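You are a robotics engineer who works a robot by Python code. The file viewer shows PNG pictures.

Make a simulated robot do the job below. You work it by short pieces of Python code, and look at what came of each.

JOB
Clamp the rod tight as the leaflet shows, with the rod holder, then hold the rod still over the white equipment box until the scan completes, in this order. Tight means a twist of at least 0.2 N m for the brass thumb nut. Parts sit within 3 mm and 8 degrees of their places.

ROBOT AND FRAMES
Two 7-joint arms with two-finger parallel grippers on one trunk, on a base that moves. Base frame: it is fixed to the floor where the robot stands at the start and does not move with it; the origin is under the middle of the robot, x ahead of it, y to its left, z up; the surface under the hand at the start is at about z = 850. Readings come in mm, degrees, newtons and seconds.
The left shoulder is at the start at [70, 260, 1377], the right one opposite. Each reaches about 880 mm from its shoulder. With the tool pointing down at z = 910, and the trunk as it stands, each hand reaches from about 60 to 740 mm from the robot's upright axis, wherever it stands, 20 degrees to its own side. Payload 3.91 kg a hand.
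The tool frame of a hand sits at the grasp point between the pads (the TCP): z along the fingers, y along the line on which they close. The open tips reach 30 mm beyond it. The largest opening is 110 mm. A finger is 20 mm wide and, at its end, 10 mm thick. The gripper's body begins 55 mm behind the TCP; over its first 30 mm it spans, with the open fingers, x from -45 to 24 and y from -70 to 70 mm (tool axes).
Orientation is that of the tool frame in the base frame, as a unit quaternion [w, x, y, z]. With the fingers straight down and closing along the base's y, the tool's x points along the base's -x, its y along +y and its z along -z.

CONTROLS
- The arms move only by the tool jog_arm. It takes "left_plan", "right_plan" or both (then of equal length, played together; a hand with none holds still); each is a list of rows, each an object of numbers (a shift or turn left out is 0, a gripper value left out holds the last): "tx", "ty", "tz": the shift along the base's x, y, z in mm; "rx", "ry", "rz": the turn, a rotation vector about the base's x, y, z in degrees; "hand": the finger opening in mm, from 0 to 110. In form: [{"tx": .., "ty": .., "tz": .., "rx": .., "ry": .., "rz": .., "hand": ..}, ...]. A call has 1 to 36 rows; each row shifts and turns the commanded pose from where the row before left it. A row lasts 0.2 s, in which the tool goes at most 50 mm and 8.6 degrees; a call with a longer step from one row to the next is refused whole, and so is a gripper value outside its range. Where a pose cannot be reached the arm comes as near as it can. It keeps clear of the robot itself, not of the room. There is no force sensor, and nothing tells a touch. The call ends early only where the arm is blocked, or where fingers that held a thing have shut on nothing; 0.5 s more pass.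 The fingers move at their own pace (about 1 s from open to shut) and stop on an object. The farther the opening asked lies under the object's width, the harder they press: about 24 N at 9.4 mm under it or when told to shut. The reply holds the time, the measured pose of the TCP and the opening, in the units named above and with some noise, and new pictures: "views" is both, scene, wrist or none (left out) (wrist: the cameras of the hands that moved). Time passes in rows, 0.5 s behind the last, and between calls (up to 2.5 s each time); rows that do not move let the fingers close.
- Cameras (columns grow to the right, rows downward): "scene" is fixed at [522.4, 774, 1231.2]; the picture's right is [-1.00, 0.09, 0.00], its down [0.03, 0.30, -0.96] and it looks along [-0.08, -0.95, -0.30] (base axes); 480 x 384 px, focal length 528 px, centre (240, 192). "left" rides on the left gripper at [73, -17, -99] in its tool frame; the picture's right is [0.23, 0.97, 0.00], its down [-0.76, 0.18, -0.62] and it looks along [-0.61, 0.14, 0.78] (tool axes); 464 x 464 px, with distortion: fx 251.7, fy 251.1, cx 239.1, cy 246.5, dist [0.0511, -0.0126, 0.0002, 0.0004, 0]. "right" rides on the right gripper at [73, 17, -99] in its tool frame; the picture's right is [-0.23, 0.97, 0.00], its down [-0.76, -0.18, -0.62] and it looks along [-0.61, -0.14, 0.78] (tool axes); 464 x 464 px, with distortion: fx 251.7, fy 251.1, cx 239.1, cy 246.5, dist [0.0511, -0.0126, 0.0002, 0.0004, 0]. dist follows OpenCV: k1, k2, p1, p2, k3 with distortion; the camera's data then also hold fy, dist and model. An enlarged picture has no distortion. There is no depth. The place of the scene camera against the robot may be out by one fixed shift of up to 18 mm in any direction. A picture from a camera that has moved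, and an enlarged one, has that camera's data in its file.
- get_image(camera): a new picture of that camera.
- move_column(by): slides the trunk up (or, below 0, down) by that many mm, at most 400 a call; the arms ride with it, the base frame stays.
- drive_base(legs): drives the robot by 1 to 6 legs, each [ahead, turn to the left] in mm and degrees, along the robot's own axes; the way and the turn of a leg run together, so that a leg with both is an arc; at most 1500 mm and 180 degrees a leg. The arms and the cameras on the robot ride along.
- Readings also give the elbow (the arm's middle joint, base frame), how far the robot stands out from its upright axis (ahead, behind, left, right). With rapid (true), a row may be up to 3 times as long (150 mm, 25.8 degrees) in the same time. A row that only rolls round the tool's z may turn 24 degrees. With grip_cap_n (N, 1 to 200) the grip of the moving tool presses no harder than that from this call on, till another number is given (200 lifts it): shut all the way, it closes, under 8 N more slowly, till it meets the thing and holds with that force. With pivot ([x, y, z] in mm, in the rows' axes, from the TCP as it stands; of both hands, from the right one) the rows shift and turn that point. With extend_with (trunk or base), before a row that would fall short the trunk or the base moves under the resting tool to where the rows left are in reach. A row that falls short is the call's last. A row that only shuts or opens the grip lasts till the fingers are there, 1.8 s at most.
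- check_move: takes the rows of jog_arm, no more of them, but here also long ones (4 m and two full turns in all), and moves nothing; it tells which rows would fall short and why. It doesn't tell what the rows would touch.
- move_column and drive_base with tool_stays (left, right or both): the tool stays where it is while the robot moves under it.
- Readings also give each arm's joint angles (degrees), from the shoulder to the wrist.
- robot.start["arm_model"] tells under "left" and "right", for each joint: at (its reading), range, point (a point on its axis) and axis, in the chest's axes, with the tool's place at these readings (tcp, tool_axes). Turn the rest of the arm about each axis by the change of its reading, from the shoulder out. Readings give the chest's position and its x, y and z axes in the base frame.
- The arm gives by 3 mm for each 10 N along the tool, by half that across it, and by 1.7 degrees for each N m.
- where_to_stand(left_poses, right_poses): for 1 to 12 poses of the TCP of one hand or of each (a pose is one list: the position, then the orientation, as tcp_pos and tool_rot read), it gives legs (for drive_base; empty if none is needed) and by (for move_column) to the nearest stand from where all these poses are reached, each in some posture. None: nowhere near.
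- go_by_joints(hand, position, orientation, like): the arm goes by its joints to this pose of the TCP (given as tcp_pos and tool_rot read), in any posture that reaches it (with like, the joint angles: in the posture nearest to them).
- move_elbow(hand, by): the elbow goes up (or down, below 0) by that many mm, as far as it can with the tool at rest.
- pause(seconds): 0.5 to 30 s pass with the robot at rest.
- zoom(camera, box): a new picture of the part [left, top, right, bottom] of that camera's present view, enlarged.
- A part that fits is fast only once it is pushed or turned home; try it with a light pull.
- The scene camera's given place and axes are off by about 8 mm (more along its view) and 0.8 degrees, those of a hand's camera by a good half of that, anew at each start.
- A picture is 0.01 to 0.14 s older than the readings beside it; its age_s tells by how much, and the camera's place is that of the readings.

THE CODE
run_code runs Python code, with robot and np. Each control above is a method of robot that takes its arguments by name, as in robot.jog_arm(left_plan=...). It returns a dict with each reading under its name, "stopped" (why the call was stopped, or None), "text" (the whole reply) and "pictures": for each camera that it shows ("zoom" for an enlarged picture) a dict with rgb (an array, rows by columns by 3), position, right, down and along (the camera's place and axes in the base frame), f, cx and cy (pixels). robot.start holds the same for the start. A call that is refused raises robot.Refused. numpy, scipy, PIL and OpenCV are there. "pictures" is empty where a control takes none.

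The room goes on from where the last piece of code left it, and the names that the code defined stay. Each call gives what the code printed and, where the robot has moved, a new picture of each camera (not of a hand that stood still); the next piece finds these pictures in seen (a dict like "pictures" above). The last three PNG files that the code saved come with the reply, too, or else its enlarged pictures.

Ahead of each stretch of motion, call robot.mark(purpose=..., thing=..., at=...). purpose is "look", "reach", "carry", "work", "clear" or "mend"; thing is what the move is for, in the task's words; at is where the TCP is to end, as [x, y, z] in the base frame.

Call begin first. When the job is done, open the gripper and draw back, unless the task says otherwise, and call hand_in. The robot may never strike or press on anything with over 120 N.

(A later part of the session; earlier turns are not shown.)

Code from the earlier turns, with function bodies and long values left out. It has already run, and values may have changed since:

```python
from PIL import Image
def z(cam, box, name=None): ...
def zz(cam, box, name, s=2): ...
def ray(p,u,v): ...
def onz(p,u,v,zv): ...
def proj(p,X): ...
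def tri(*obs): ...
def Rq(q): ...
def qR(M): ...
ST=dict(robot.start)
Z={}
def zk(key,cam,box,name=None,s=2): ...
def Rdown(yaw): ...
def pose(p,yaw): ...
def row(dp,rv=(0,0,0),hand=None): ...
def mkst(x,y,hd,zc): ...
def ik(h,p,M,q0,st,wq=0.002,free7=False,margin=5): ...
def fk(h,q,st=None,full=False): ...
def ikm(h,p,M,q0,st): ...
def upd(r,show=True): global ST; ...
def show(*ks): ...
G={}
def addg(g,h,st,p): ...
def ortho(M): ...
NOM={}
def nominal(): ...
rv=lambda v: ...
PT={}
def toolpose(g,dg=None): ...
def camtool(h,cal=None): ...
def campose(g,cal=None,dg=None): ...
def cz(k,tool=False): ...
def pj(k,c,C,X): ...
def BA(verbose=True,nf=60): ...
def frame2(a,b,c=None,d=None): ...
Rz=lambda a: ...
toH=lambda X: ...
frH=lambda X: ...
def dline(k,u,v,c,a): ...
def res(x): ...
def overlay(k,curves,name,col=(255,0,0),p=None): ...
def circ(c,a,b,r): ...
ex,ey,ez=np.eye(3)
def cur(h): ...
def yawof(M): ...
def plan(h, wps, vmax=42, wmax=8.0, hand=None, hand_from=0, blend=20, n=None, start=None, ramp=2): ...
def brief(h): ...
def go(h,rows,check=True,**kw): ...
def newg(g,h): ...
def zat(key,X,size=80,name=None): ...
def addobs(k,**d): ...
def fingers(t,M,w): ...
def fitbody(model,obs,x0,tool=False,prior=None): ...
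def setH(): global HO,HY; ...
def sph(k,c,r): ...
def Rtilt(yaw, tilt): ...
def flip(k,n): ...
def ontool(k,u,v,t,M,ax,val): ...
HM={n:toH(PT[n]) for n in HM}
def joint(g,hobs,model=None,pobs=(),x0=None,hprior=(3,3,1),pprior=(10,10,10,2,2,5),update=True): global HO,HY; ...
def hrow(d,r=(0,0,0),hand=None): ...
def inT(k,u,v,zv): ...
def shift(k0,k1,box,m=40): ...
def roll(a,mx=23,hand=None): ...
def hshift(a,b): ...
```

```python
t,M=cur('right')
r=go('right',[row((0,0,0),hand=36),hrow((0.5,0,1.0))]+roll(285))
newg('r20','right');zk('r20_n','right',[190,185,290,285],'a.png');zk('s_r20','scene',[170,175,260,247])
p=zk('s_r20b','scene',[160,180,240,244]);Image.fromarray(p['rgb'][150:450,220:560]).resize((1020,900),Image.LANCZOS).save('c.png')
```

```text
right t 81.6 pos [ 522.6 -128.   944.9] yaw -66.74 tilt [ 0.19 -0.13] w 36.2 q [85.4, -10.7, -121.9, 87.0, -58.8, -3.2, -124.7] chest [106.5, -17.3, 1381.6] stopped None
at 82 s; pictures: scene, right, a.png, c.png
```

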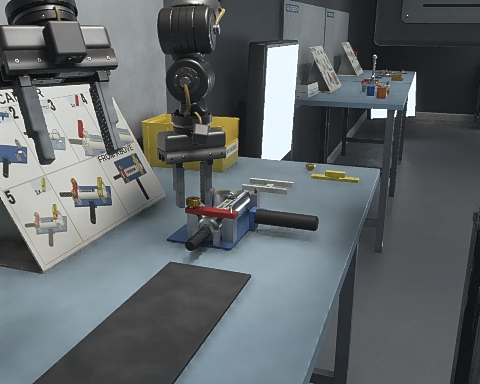

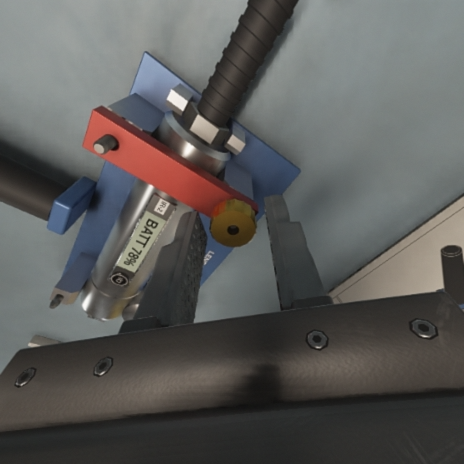

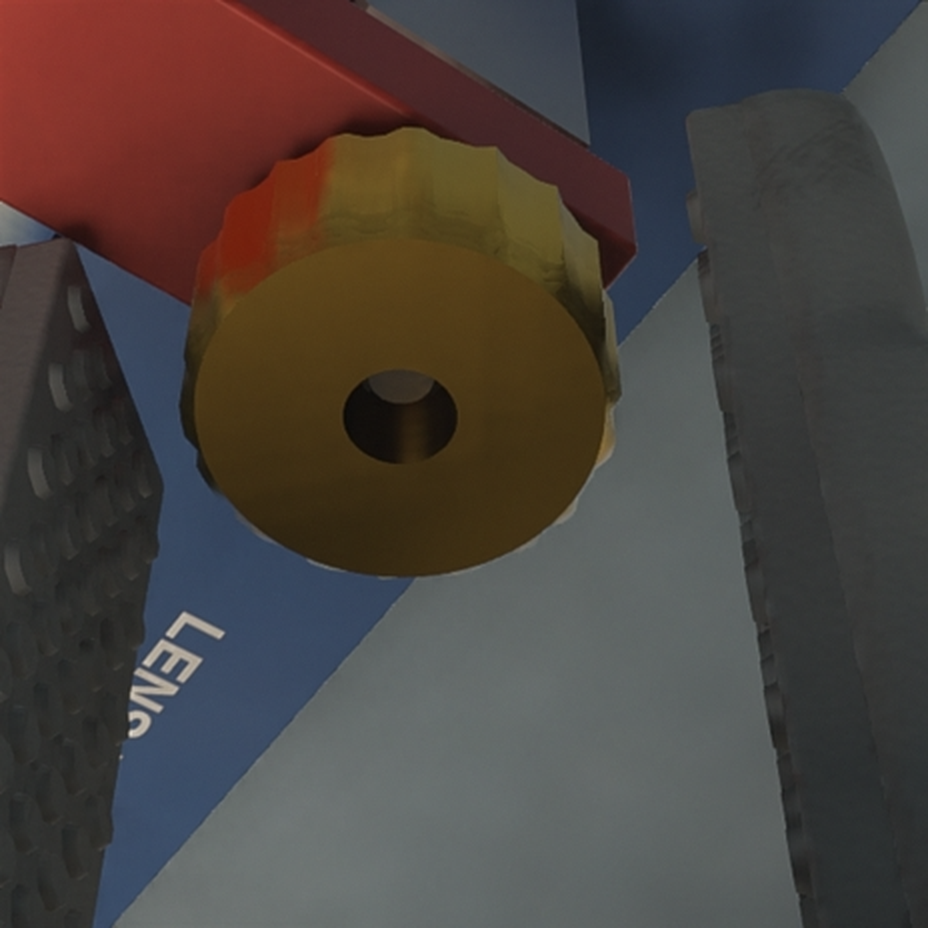

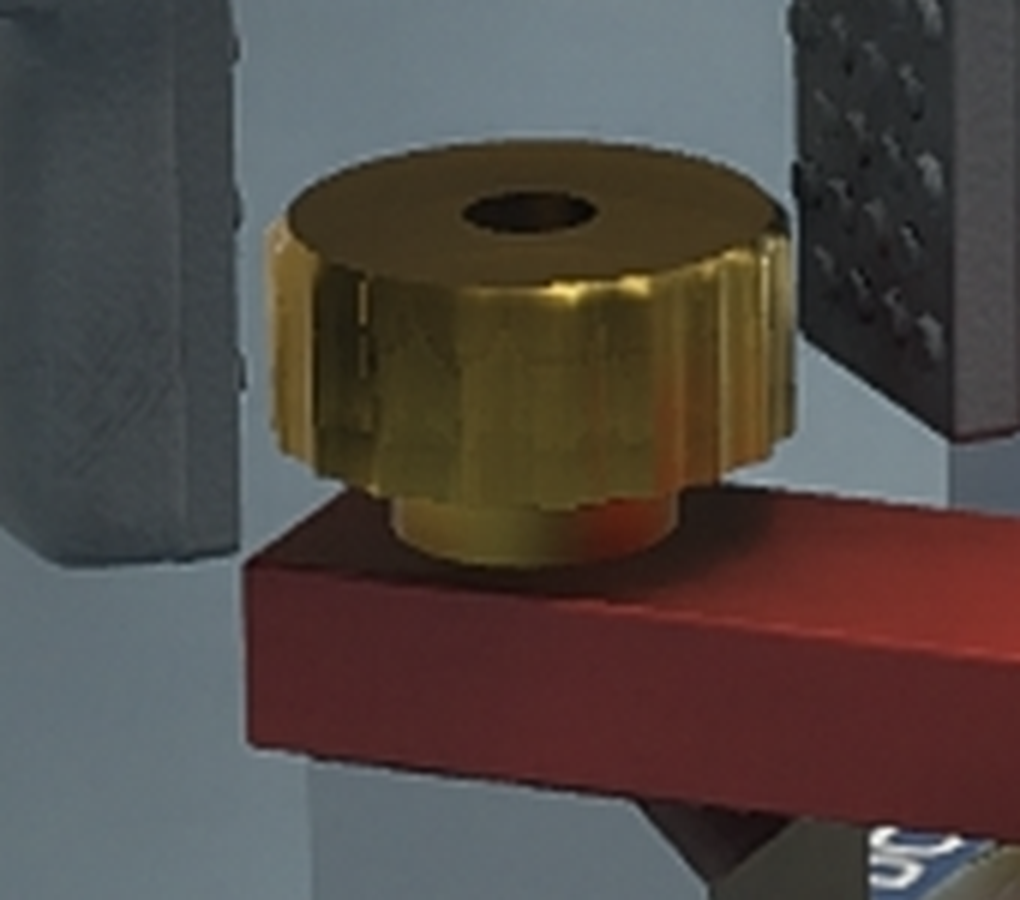

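```python
GI=21
def snap():
    global GI
    g='r%d'%GI;GI+=1;newg(g,'right');zk(g+'_n','right',[190,185,290,285]);zk('s_'+g,'scene',[170,175,260,247]);return g
def montage(gs,name,box=(130,90,690,330)):
    ims=[Z[g+'_n']['rgb'][box[1]:box[3],box[0]:box[2]] for g in gs]
    if len(ims)%2:ims.append(ims[0]*0)
    n=len(ims)//2
    Image.fromarray(np.hstack([np.vstack(ims[:n]),np.vstack(ims[n:])])).save(name)
r=go('right',[row((0,0,0),hand=0)]);gs=[snap()]
r=go('right',[row((0,0,-3.3))]+roll(-130));gs.append(snap());print(hshift('s_'+gs[0],'s_'+gs[-1]))
for i in range(3):
    s1,s2=hshift('s_'+gs[0],'s_'+gs[-1])
    if abs(s2[0])>8:break
    r=go('right',roll(-20));gs.append(snap());print(hshift('s_'+gs[0],'s_'+gs[-1]))
montage(gs,'a.png');Image.fromarray(Z['s_'+gs[-1]]['rgb']).save('b.png')
```

```text
right t 83.0 pos [ 522.5 -128.3  944.7] yaw -67.32 tilt [ 0.19 -0.13] w 23.5 q [85.4, -10.7, -121.9, 87.0, -59.0, -3.2, -124.1] chest [106.9, -17.7, 1381.6] stopped None
right t 85.1 pos [ 522.3 -128.   944.3] yaw 162.75 tilt [-0.21  0.15] w 23.5 q [77.0, -7.1, -108.5, 83.5, -71.8, -10.6, -1.4] chest [106.9, -18.0, 1382.2] stopped None
(array([-2.01,  0.02,  0.99]), array([-0.43,  0.2 ,  0.97]))
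right t 86.2 pos [ 522.4 -127.9  944.3] yaw 142.80 tilt [-0.29  0.22] w 23.5 q [77.4, -7.0, -109.0, 83.9, -71.3, -10.3, 19.0] chest [106.0, -17.4, 1381.5] stopped None
(array([-2.03,  0.03,  0.99]), array([-0.44,  0.21,  0.97]))
right t 86.8 pos [ 522.5 -127.9  944.2] yaw 123.28 tilt [-0.05  0.16] w 23.5 q [77.4, -7.0, -109.1, 83.9, -71.1, -10.3, 38.4] chest [105.7, -17.2, 1381.7] stopped None
(array([-2.03,  0.03,  0.99]), array([-0.44,  0.21,  0.97]))
right t 87.6 pos [ 521.  -127.8  944.7] yaw 103.65 tilt [-0.02  0.16] w 23.4 q [77.4, -7.0, -108.9, 84.2, -71.3, -10.6, 58.3] chest [107.3, -17.6, 1381.6] stopped None
(array([-2.04,  0.04,  0.99]), array([-0.44,  0.2 ,  0.97]))
at 88 s; pictures: scene, right, a.png, b.png
```

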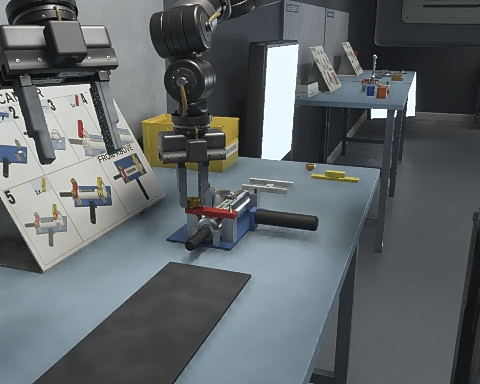

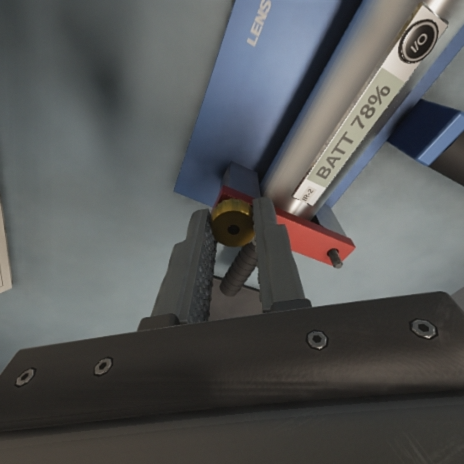

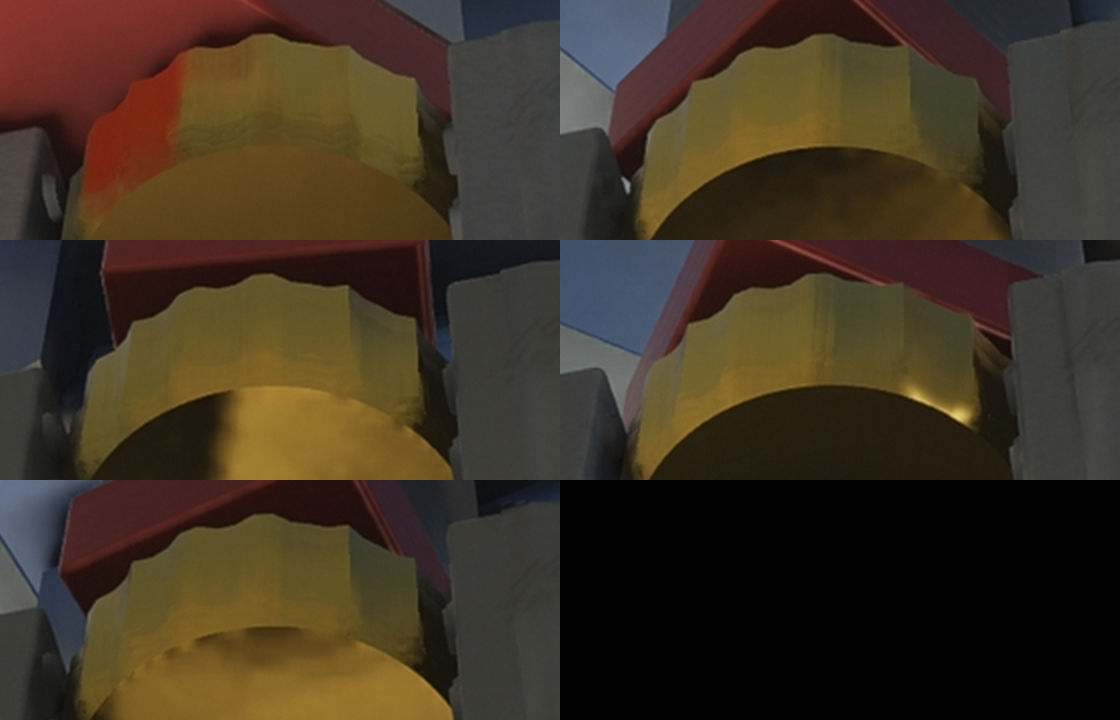

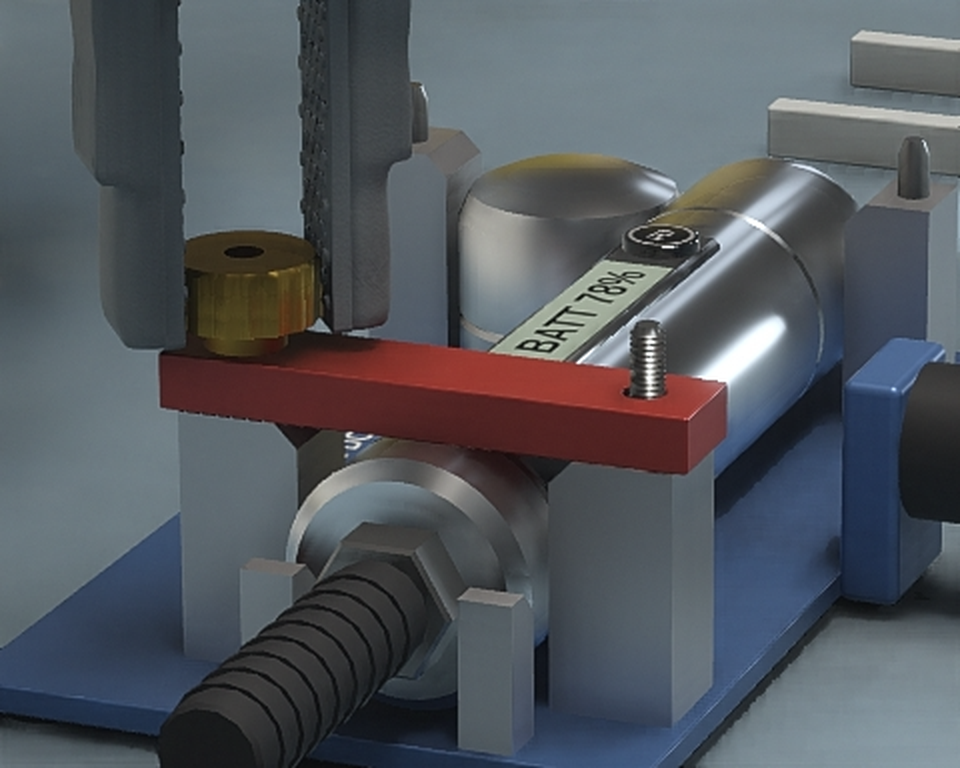

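```python
def yaws(g):
    d=G[g];return round(yawof(d['M']),2),round(yawof(ortho(d['C']@NOM['right'][1].T)),2),round(yawof(fk('right',d['st']['right_joint angles'],d['st'])[1]),2)
zk(gs[-1]+'_all','right',[100,0,464,364])
r=go('right',roll(-10));gs.append(snap());print(hshift('s_'+gs[0],'s_'+gs[-1]))
zk(gs[-1]+'_all','right',[100,0,464,364])
for g in gs:print(g,yaws(g))
montage(gs,'a.png');Image.fromarray(Z['s_'+gs[-1]]['rgb']).save('b.png')
```

```text
right t 88.2 pos [ 521.3 -126.3  945.5] yaw 93.40 tilt [0.16 0.17] w 24.7 q [76.3, -6.7, -107.2, 84.0, -72.9, -12.1, 67.9] chest [107.2, -17.5, 1380.7] stopped None
(array([-2.05,  0.04,  0.99]), array([-0.44,  0.2 ,  0.97]))
r21 (np.float64(-67.32), np.float64(-67.27), np.float64(-67.31))
r22 (np.float64(162.75), np.float64(162.68), np.float64(162.76))
r23 (np.float64(142.8), np.float64(142.66), np.float64(142.67))
r24 (np.float64(123.28), np.float64(123.17), np.float64(123.25))
r25 (np.float64(103.65), np.float64(103.49), np.float64(103.62))
r26 (np.float64(93.4), np.float64(93.34), np.float64(93.46))
at 88 s; pictures: scene, right, a.png, b.png
```

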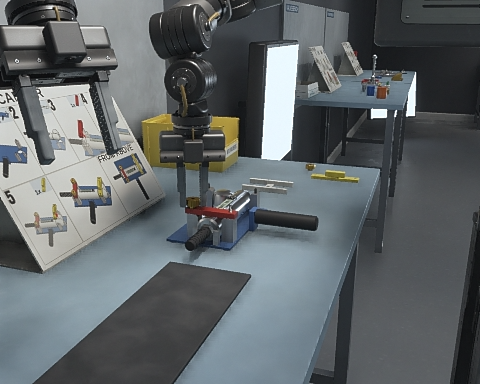

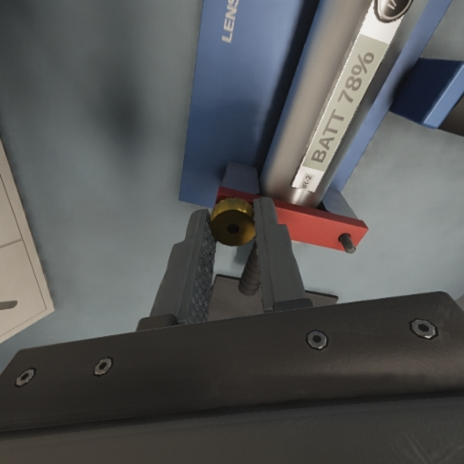

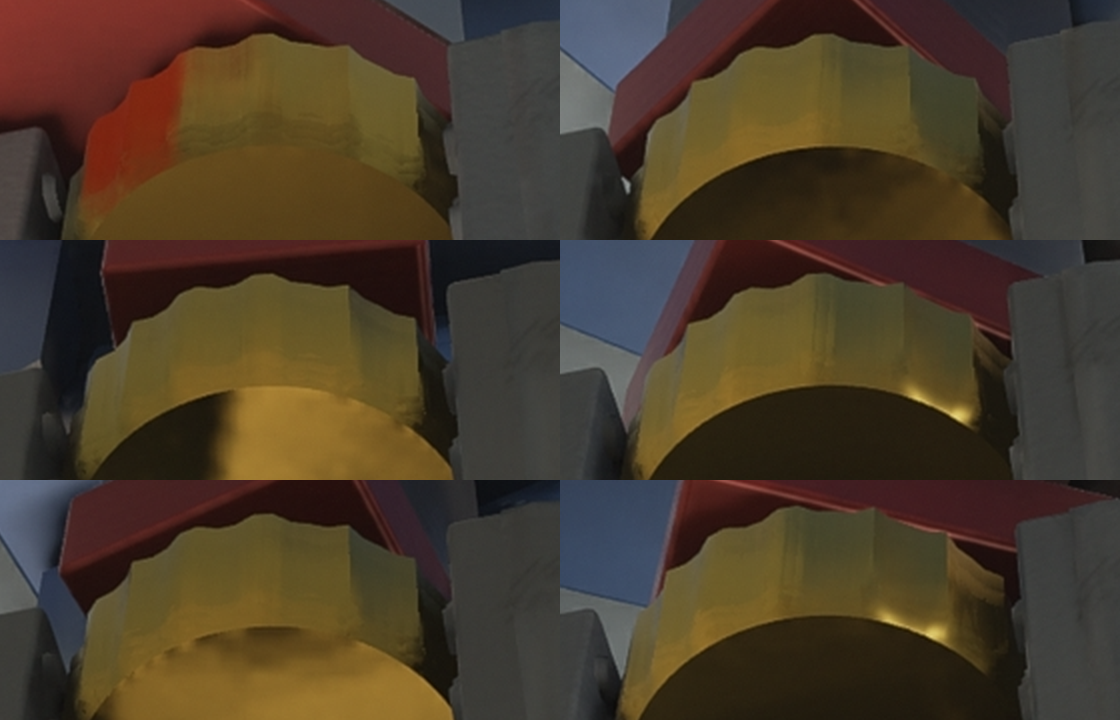

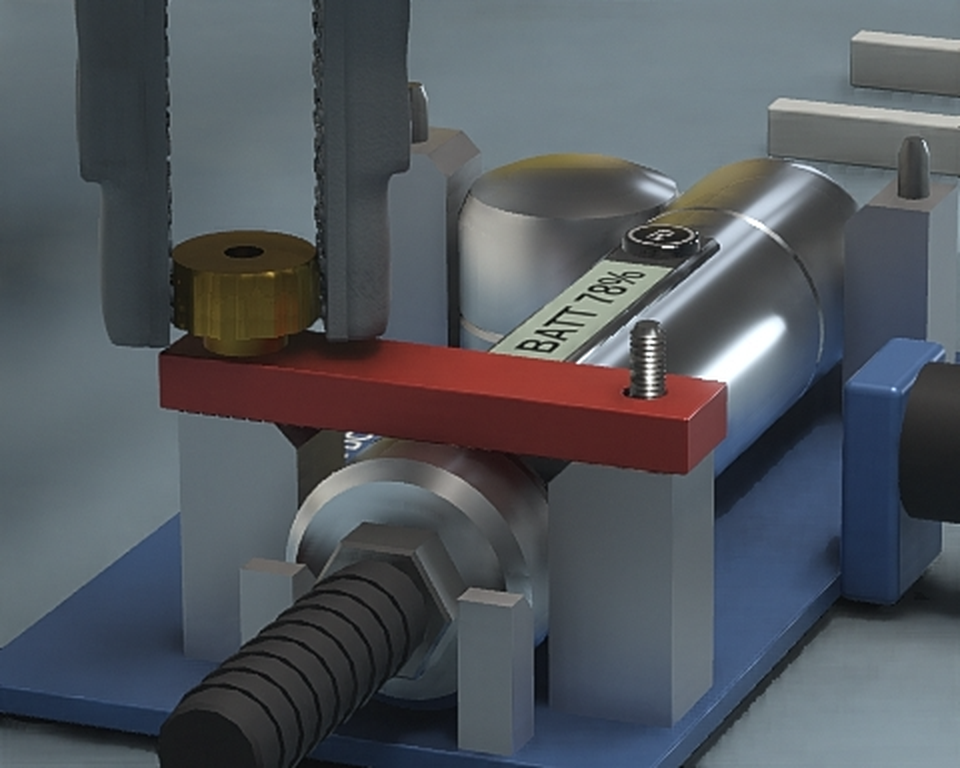

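```python
t,M=cur('right')
robot.mark(purpose='clear',thing='brass thumb nut',at=(t+[0,0,40]).tolist())
r=go('right',[row((0,0,3),hand=44),row((0,0,0),hand=44)]);g=snap();print(yaws(g))
t,M=toolpose(g)
N2=PT['n2'];T=np.array([N2[0],N2[1],950.])
robot.mark(purpose='reach',thing='brass thumb nut',at=[float(N2[0]),float(N2[1]),884])
rows=plan('right',[(t+[0,0,50],None),(T+[10,15,30],Rdown(190)),(T,None)],vmax=44,wmax=8.4,blend=30,start=(t,M))
print(len(rows));r=go('right',rows)
newg('r30','right');zat('r30_n',N2,80);overlay('r30_n',[[N2],circ(N2,ex,ey,12)],'a.png');zk('r30_all','right',[0,0,464,464],'b.png');GI=32
```

```text
right t 89.0 pos [ 520.9 -127.3  946.8] yaw 92.92 tilt [0.16 0.17] w 44.3 q [76.5, -6.5, -107.0, 84.3, -73.2, -12.1, 68.5] chest [106.8, -17.7, 1380.6] stopped None
(np.float64(92.92), np.float64(92.79), np.float64(92.96))
17
right t 92.9 pos [ 206.4 -606.2  948.5] yaw -169.90 tilt [-0.19 -0.48] w 44.3 q [82.6, 82.8, -122.9, 114.9, -52.9, -17.0, -92.9] chest [107.4, -18.3, 1382.4] stopped None
at 93 s; pictures: scene, right, a.png, b.png
```

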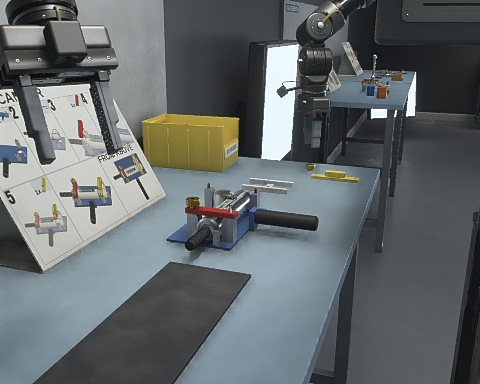

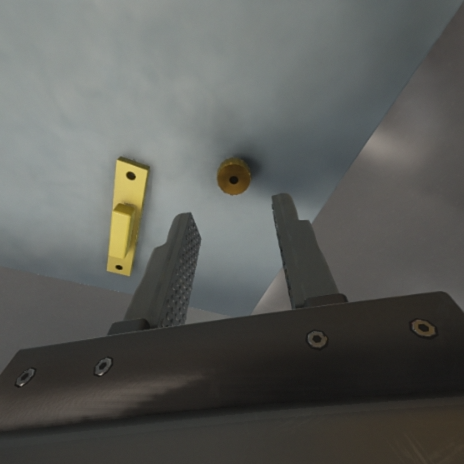

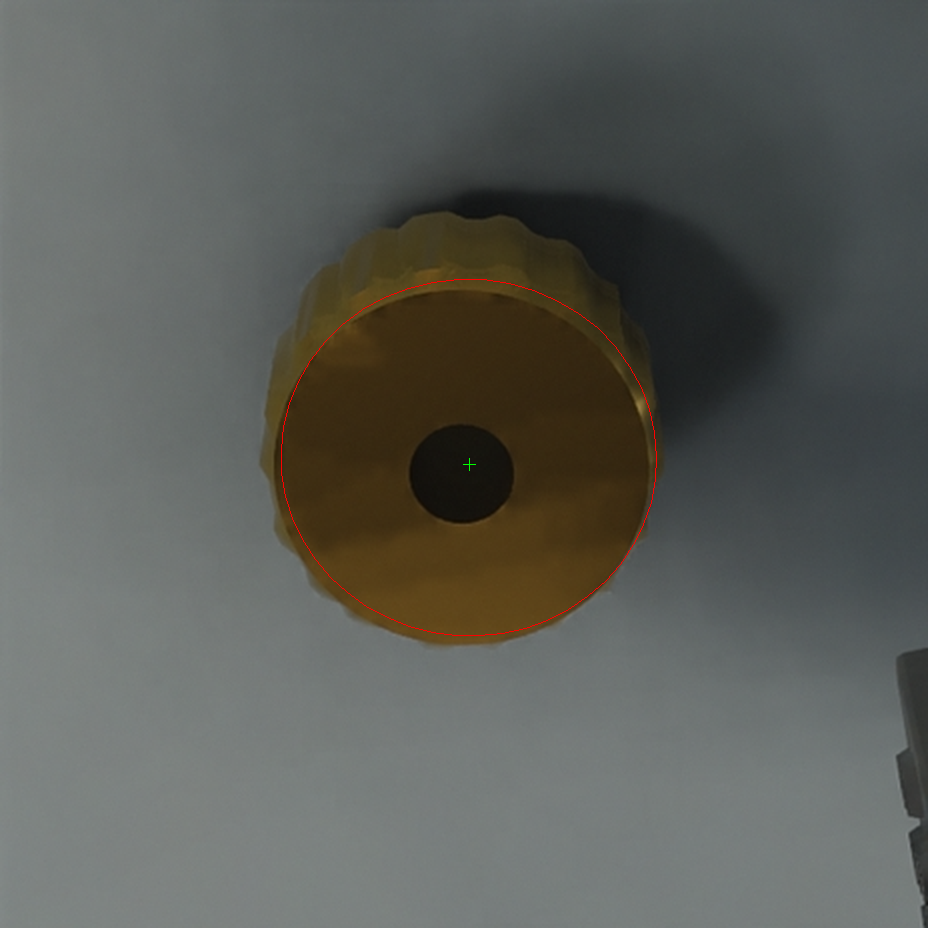

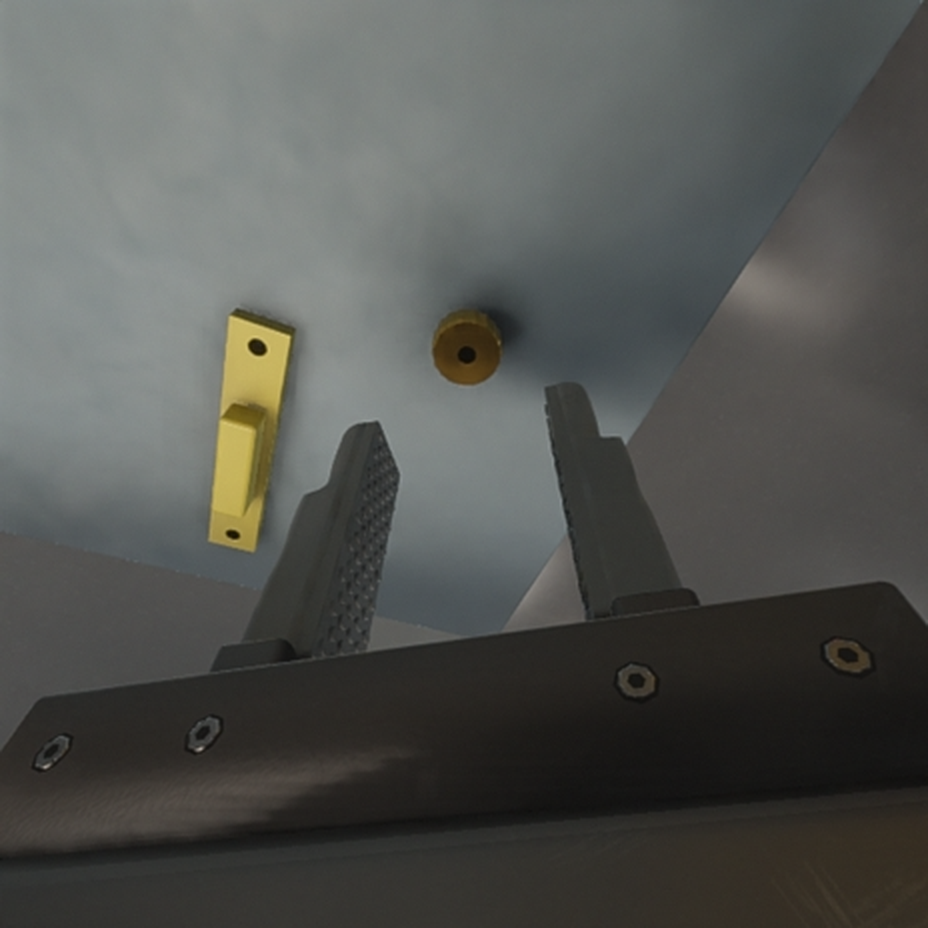

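```python
zk('r30_y','right',[62,148,196,282],'b.png')
addobs('r30_n',n2=(461.5,474.5));nominal();BA(False)
N2=PT['n2'];t,M=toolpose('r30');print(N2,t)
T=np.array([N2[0],N2[1],N2[2]+18.5])
r=go('right',plan('right',[(T+[0,0,30],Rdown(190)),(T,None)],vmax=18,blend=10,start=(t,M),ramp=1))
newg('r31','right');zk('r31_n','right',[190,185,290,285],'a.png')
overlay('r26_all',[[frH(HM[n])] for n in HM],'c.png')
```

```text
chi2 113.4185066483057 214 4
scene [-11.42  -5.1  -14.73  -0.02   0.35   0.45] sd [1.02 1.68 1.23 0.05 0.06 0.05]
left [ 0.04 -2.98 10.51 -0.46  0.1   0.07] sd [0.32 0.23 0.41 0.07 0.08 0.05]
right [ 2.12  2.7   5.07 -0.07  0.17 -0.5 ] sd [0.44 0.41 0.43 0.12 0.14 0.08]
fing [ 9.71  0.5  30.  ] sd [0.06 0.19 0.01]
l0 [-0.52 -0.5   0.6  -0.01  0.02  0.13]
l1 [ 0.52  0.47 -0.43 -0.01  0.06 -0.02]
l2 [ 0.16  0.49 -0.4   0.04 -0.07 -0.04]
l5 [ 0.07 -0.12  0.52  0.01  0.04 -0.04]
l6 [ 0.22  0.01 -0.1   0.    0.01  0.02]
r0 [-0.19  0.16  0.06  0.   -0.04  0.01]
r1 [ 0.02  0.19 -0.38  0.02  0.   -0.03]
r2 [-0.38  0.34 -0.54  0.02  0.02  0.  ]
r3 [ 0.15 -0.44  0.66 -0.    0.01 -0.02]
r30 [ 0.4  -0.28 -0.18 -0.01 -0.01 -0.  ]
r7 [-0.37 -0.07  0.13 -0.    0.01 -0.  ]
r8 [-0.04 -0.21  0.13 -0.    0.   -0.  ]
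[ 206.46 -606.27  864.94] [ 206.52 -606.67  948.18]
right t 94.4 pos [ 207.3 -605.2  882.9] yaw -169.79 tilt [-0.11 -0.01] w 44.3 q [72.0, 75.8, -125.4, 106.2, -39.0, -17.1, -96.0] chest [107.7, -18.3, 1382.4] stopped None
at 94 s; pictures: scene, right, b.png, a.png, c.png
```

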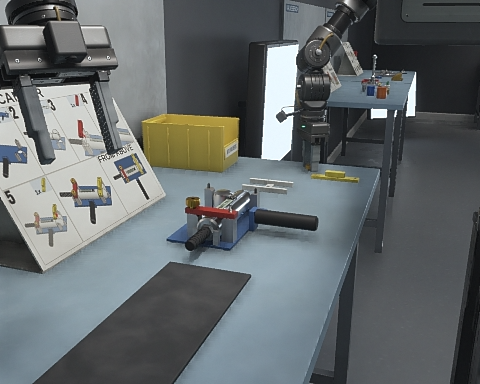

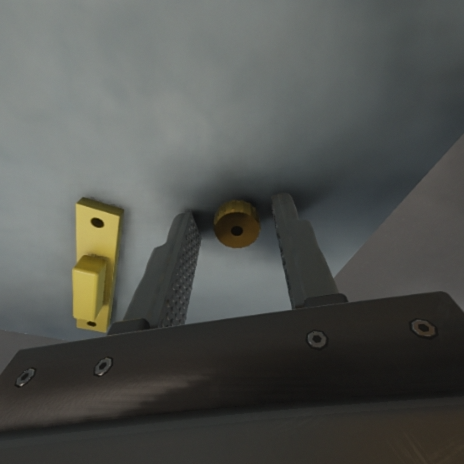

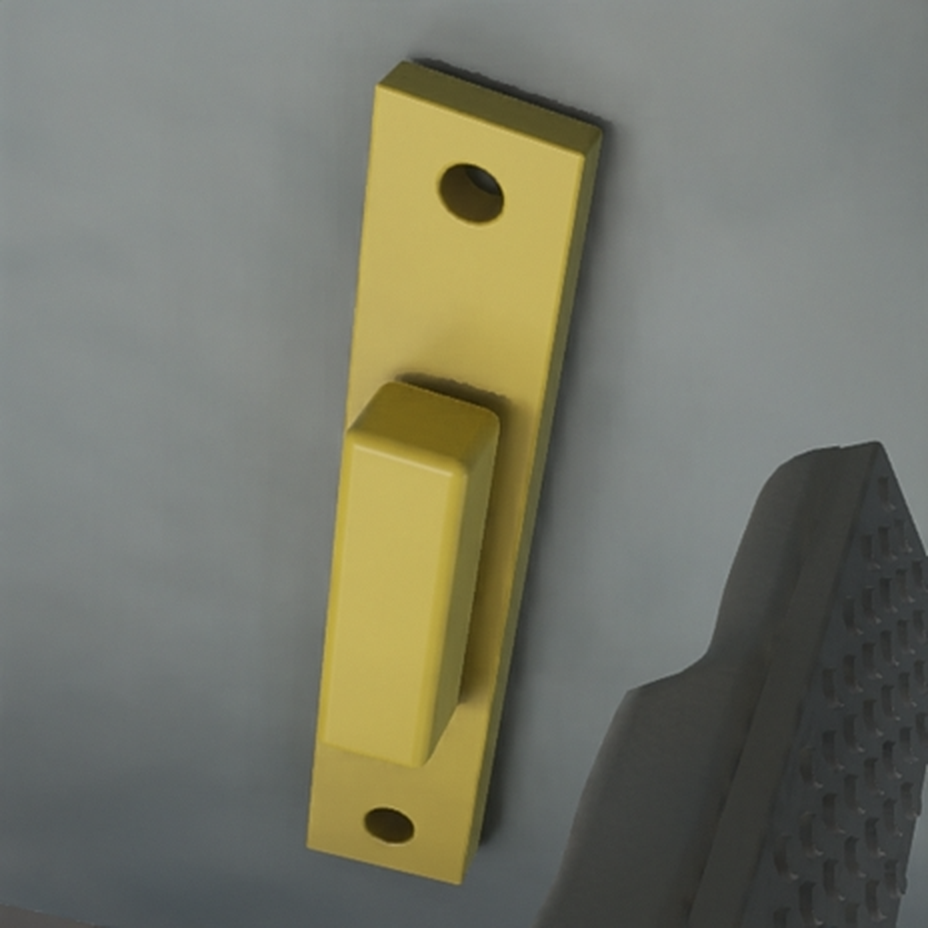

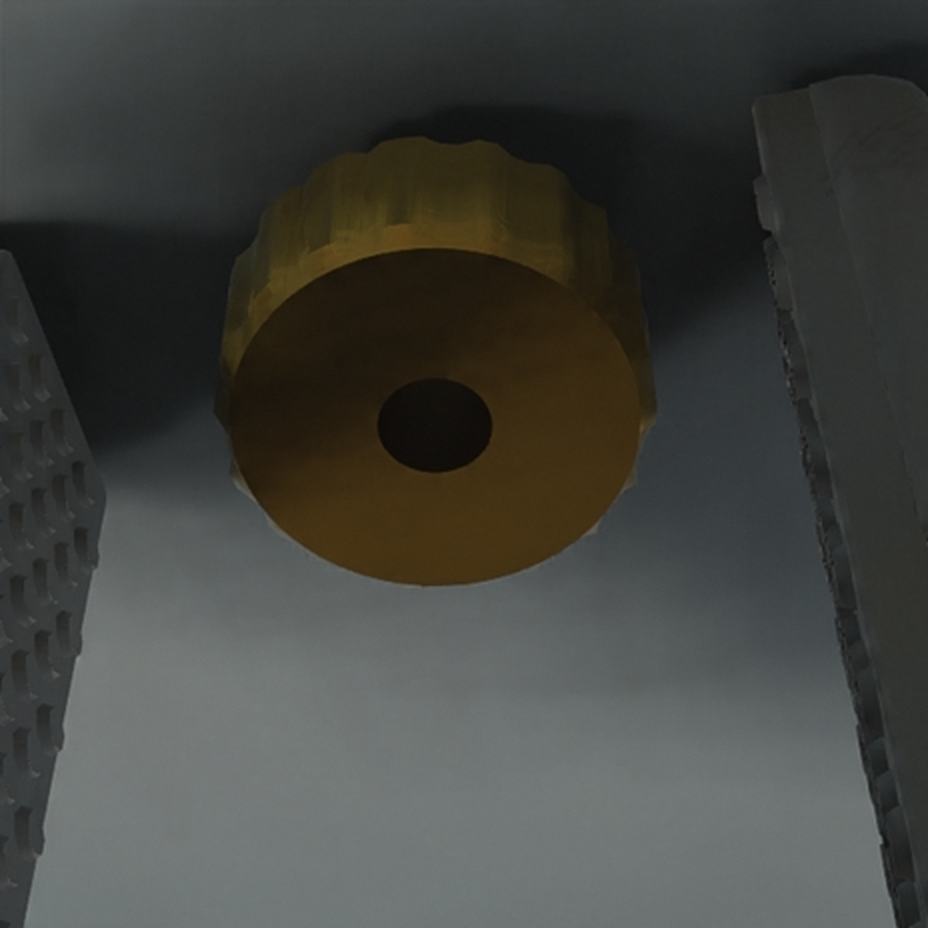

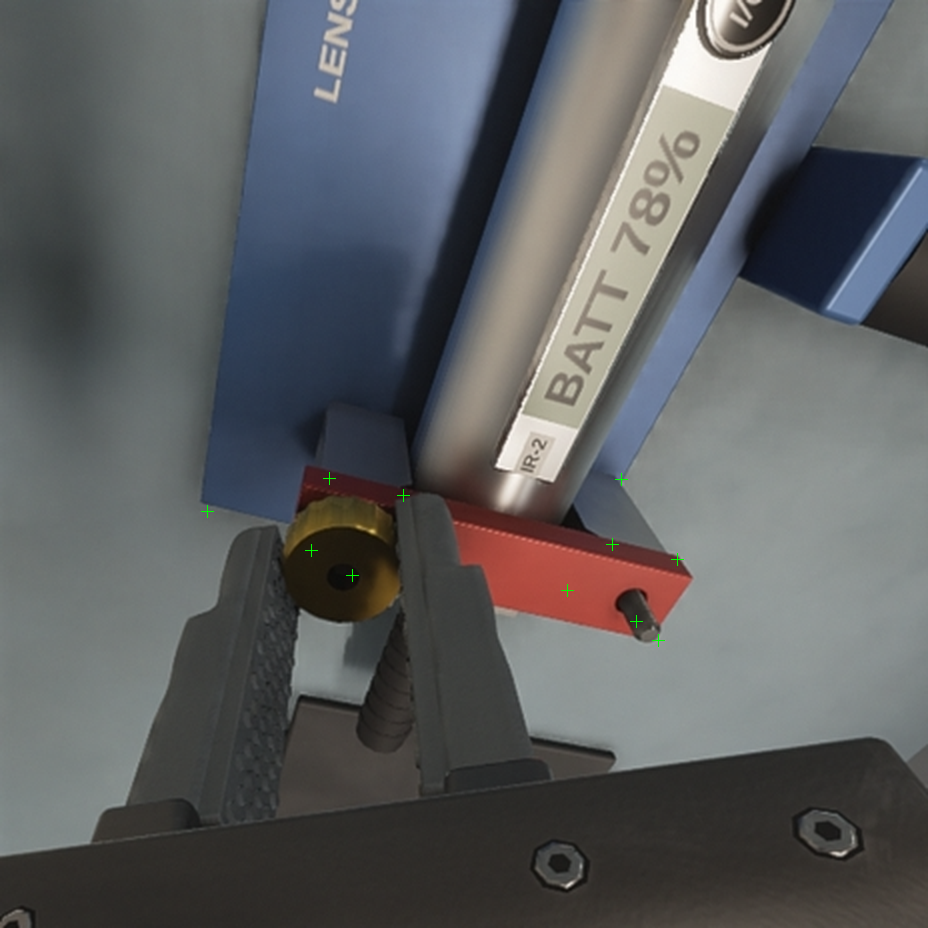

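```python
zk('r31_y','right',[25,192,171,338])
HM['nutB']=np.array([36,0,927.5]);HM['nutA']=np.array([-36,0,927.5])
joint('r26',[('r26_all',dict(studA=(649,634),c_far_l=(201,501),nutB=(343,577))),('s_r26',dict(studA=(648,324),nutB=(244,252),pinA=(914,138)))])
addobs('r31_n',n2=(435,426));BA(False)
t,M=toolpose('r31');e=M.T@(PT['n2']-t);print('nut in tool',e)
d=M@np.array([e[0]*.8,e[1]*.8,0])
r=go('right',[row(d,hand=0),row((0,0,0),hand=0)])
assert 22<ST['right_gripper_width']<28
t=t+d;T=frH([-36,0,967])
robot.mark(purpose='carry',thing='brass thumb nut',at=frH([-36,0,950]).tolist())
rows=plan('right',[(t+[0,0,25],None),(t+[15,35,95],Rdown(215)),(T+[0,0,32],Rdown(334)),(T,None)],vmax=44,wmax=8.4,blend=35,start=(t,M))
print(len(rows));r=go('right',rows)
g=snap();zk(g+'_h','right',[130,80,350,300],'b.png');show(g+'_n');Image.fromarray(Z['s_'+g]['rgb']).save('c.png');print(g)
```

```text
dg [-0.05  0.45  0.73  0.03 -0.02  0.01] holder shift [ 1.72 -1.46 -0.64] sd [0.11 0.31 0.09]
tool in holder [ 35.36   1.04 945.61] yaw 117.69 tilt [0.06 0.21]
chi2 113.62132431849956 216 2
scene [-11.44  -5.14 -14.78  -0.02   0.35   0.45] sd [1.02 1.67 1.22 0.05 0.06 0.04]
left [ 0.   -2.97 10.56 -0.46  0.1   0.07] sd [0.31 0.23 0.39 0.07 0.08 0.05]
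right [ 2.07  2.66  5.11 -0.08  0.18 -0.51] sd [0.42 0.4  0.41 0.12 0.14 0.08]
fing [ 9.7   0.48 30.  ] sd [0.06 0.18 0.01]
l0 [-0.53 -0.51  0.59 -0.01  0.02  0.13]
l1 [ 0.52  0.48 -0.43 -0.01  0.06 -0.02]
l2 [ 0.15  0.48 -0.41  0.04 -0.07 -0.04]
l5 [ 0.08 -0.15  0.52  0.01  0.04 -0.04]
l6 [ 0.23 -0.01 -0.11  0.    0.01  0.02]
r0 [-0.19  0.14  0.07 -0.   -0.04  0.01]
r1 [ 0.03  0.16 -0.39  0.02  0.   -0.02]
r2 [-0.36  0.31 -0.56  0.02  0.02  0.  ]
r3 [ 0.16 -0.44  0.64 -0.    0.01 -0.01]
r30 [ 0.45 -0.33 -0.21 -0.01 -0.01 -0.  ]
r31 [-0.18  0.15  0.13  0.    0.   -0.  ]
r7 [-0.33 -0.06  0.11 -0.    0.01 -0.  ]
r8 [ 0.   -0.19  0.1  -0.   -0.   -0.  ]
nut in tool [-1.12  1.39 18.7 ]
right t 95.4 pos [ 207.6 -605.5  884.7] yaw -169.79 tilt [-0.11 -0.01] w 23.1 q [72.2, 76.0, -125.3, 106.1, -39.3, -16.8, -96.2] chest [107.7, -18.3, 1382.4] stopped None
21
right t 100.1 pos [ 456.6 -100.6  968.6] yaw -26.24 tilt [-0.17  0.28] w 23.1 q [82.9, -10.4, -114.0, 100.6, -68.6, -10.9, -153.0] chest [107.2, -19.4, 1380.6] stopped None
r32
at 100 s; pictures: scene, right, b.png, a.png, c.png
```

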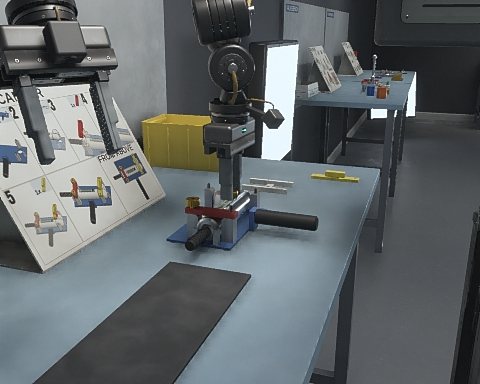

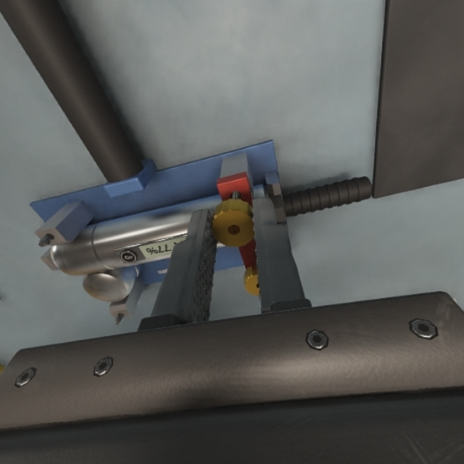

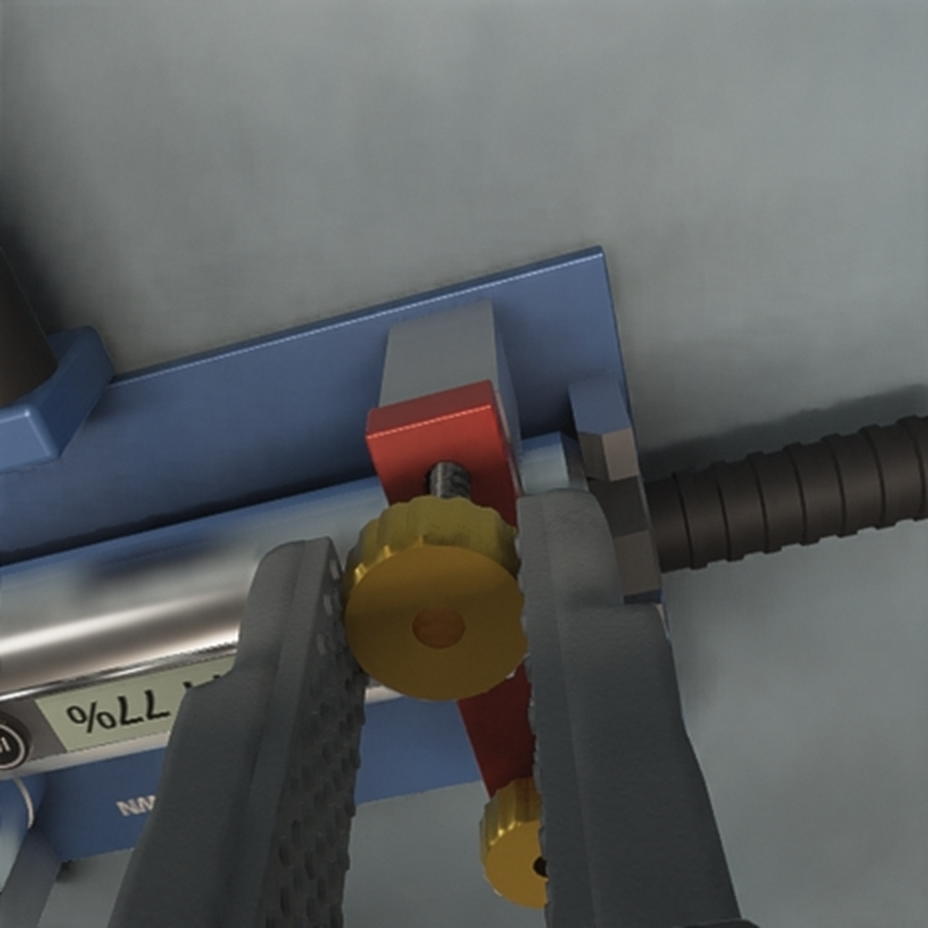

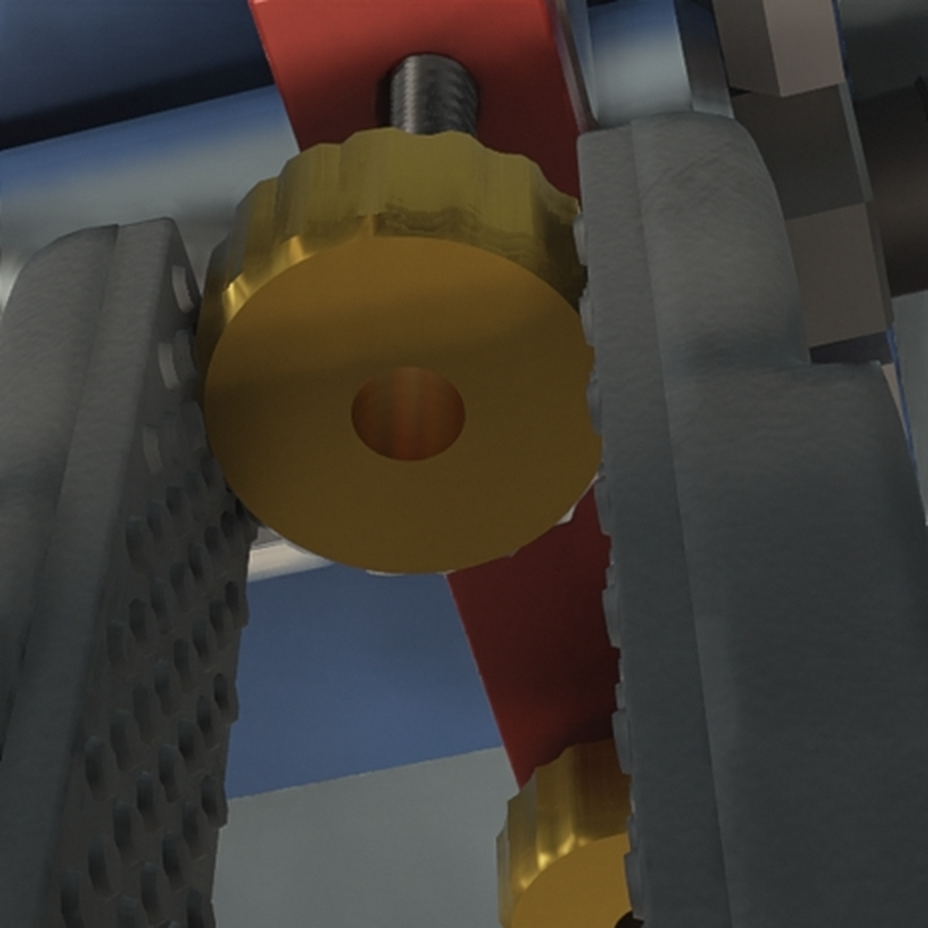

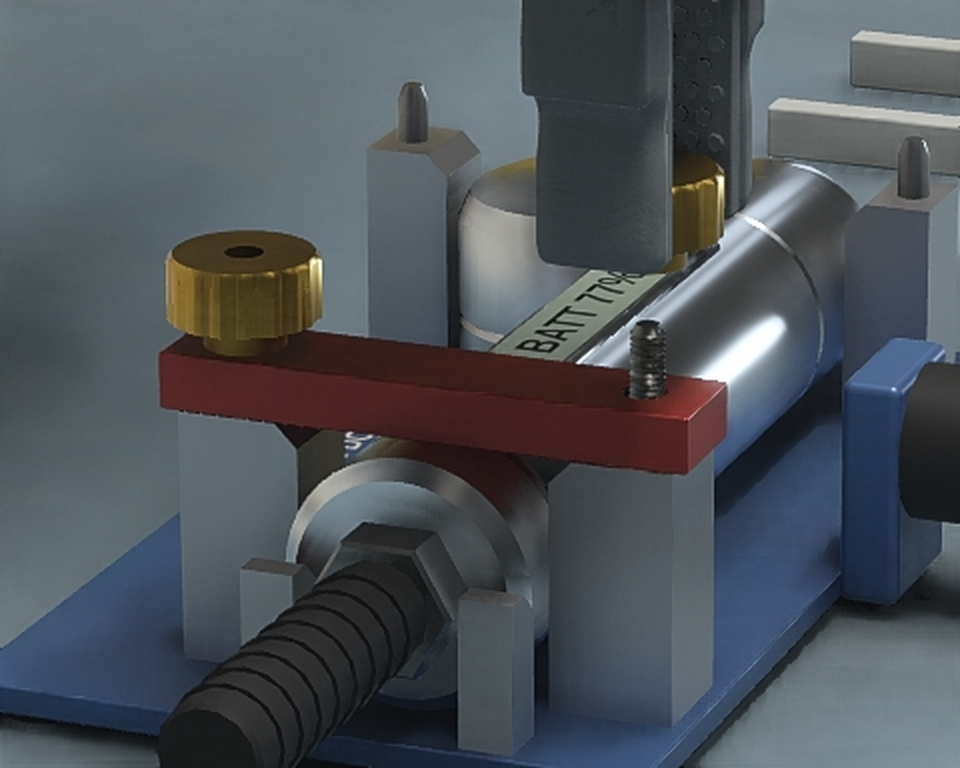

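```python
zk(g+'_p','right',[20,195,150,325],'a.png')
HM['postA_base2']=np.array([-43.97,9.96,857.4])
SH=dict(nutB=(244,252),pinA=(914,138),pinB=(413,84))
xp=joint(g,[(g+'_h',dict(c_near_l=(603,254),postA_base2=(491,302))),('s_'+g,dict(studA=(648,324),**SH))],
 dict(top=(0,0,0)),[(g+'_n',dict(top=(408.5,414))),('s_'+g,dict(top=(645.5,172)))],x0=[-36,0,950,0,0,0],hprior=(.3,.3,.1))
t,M=toolpose(g);print(M.T@(frH(xp[:3])-t))
overlay(g+'_p',[[frH(HM[n])] for n in HM],'a.png')
overlay(g+'_n',[circ(frH([-36,0,zv]),ex,ey,3) for zv in(911.5,921.5)],'b.png')
```

```text
dg [-0.07  0.37 -0.36  0.01 -0.03 -0.02] holder shift [-0.    0.11  0.  ] sd [0.1  0.2  0.05]
part in holder [-34.92  -1.45 948.84   0.     0.     0.  ] sd [0.24 0.38 0.22 2.   2.   5.  ]
tool in holder [-35.14  -1.48 968.08] yaw -2.01 tilt [-0.19  0.17]
[-0.28 -0.02 19.24]
at 100 s; pictures: a.png, b.png
```

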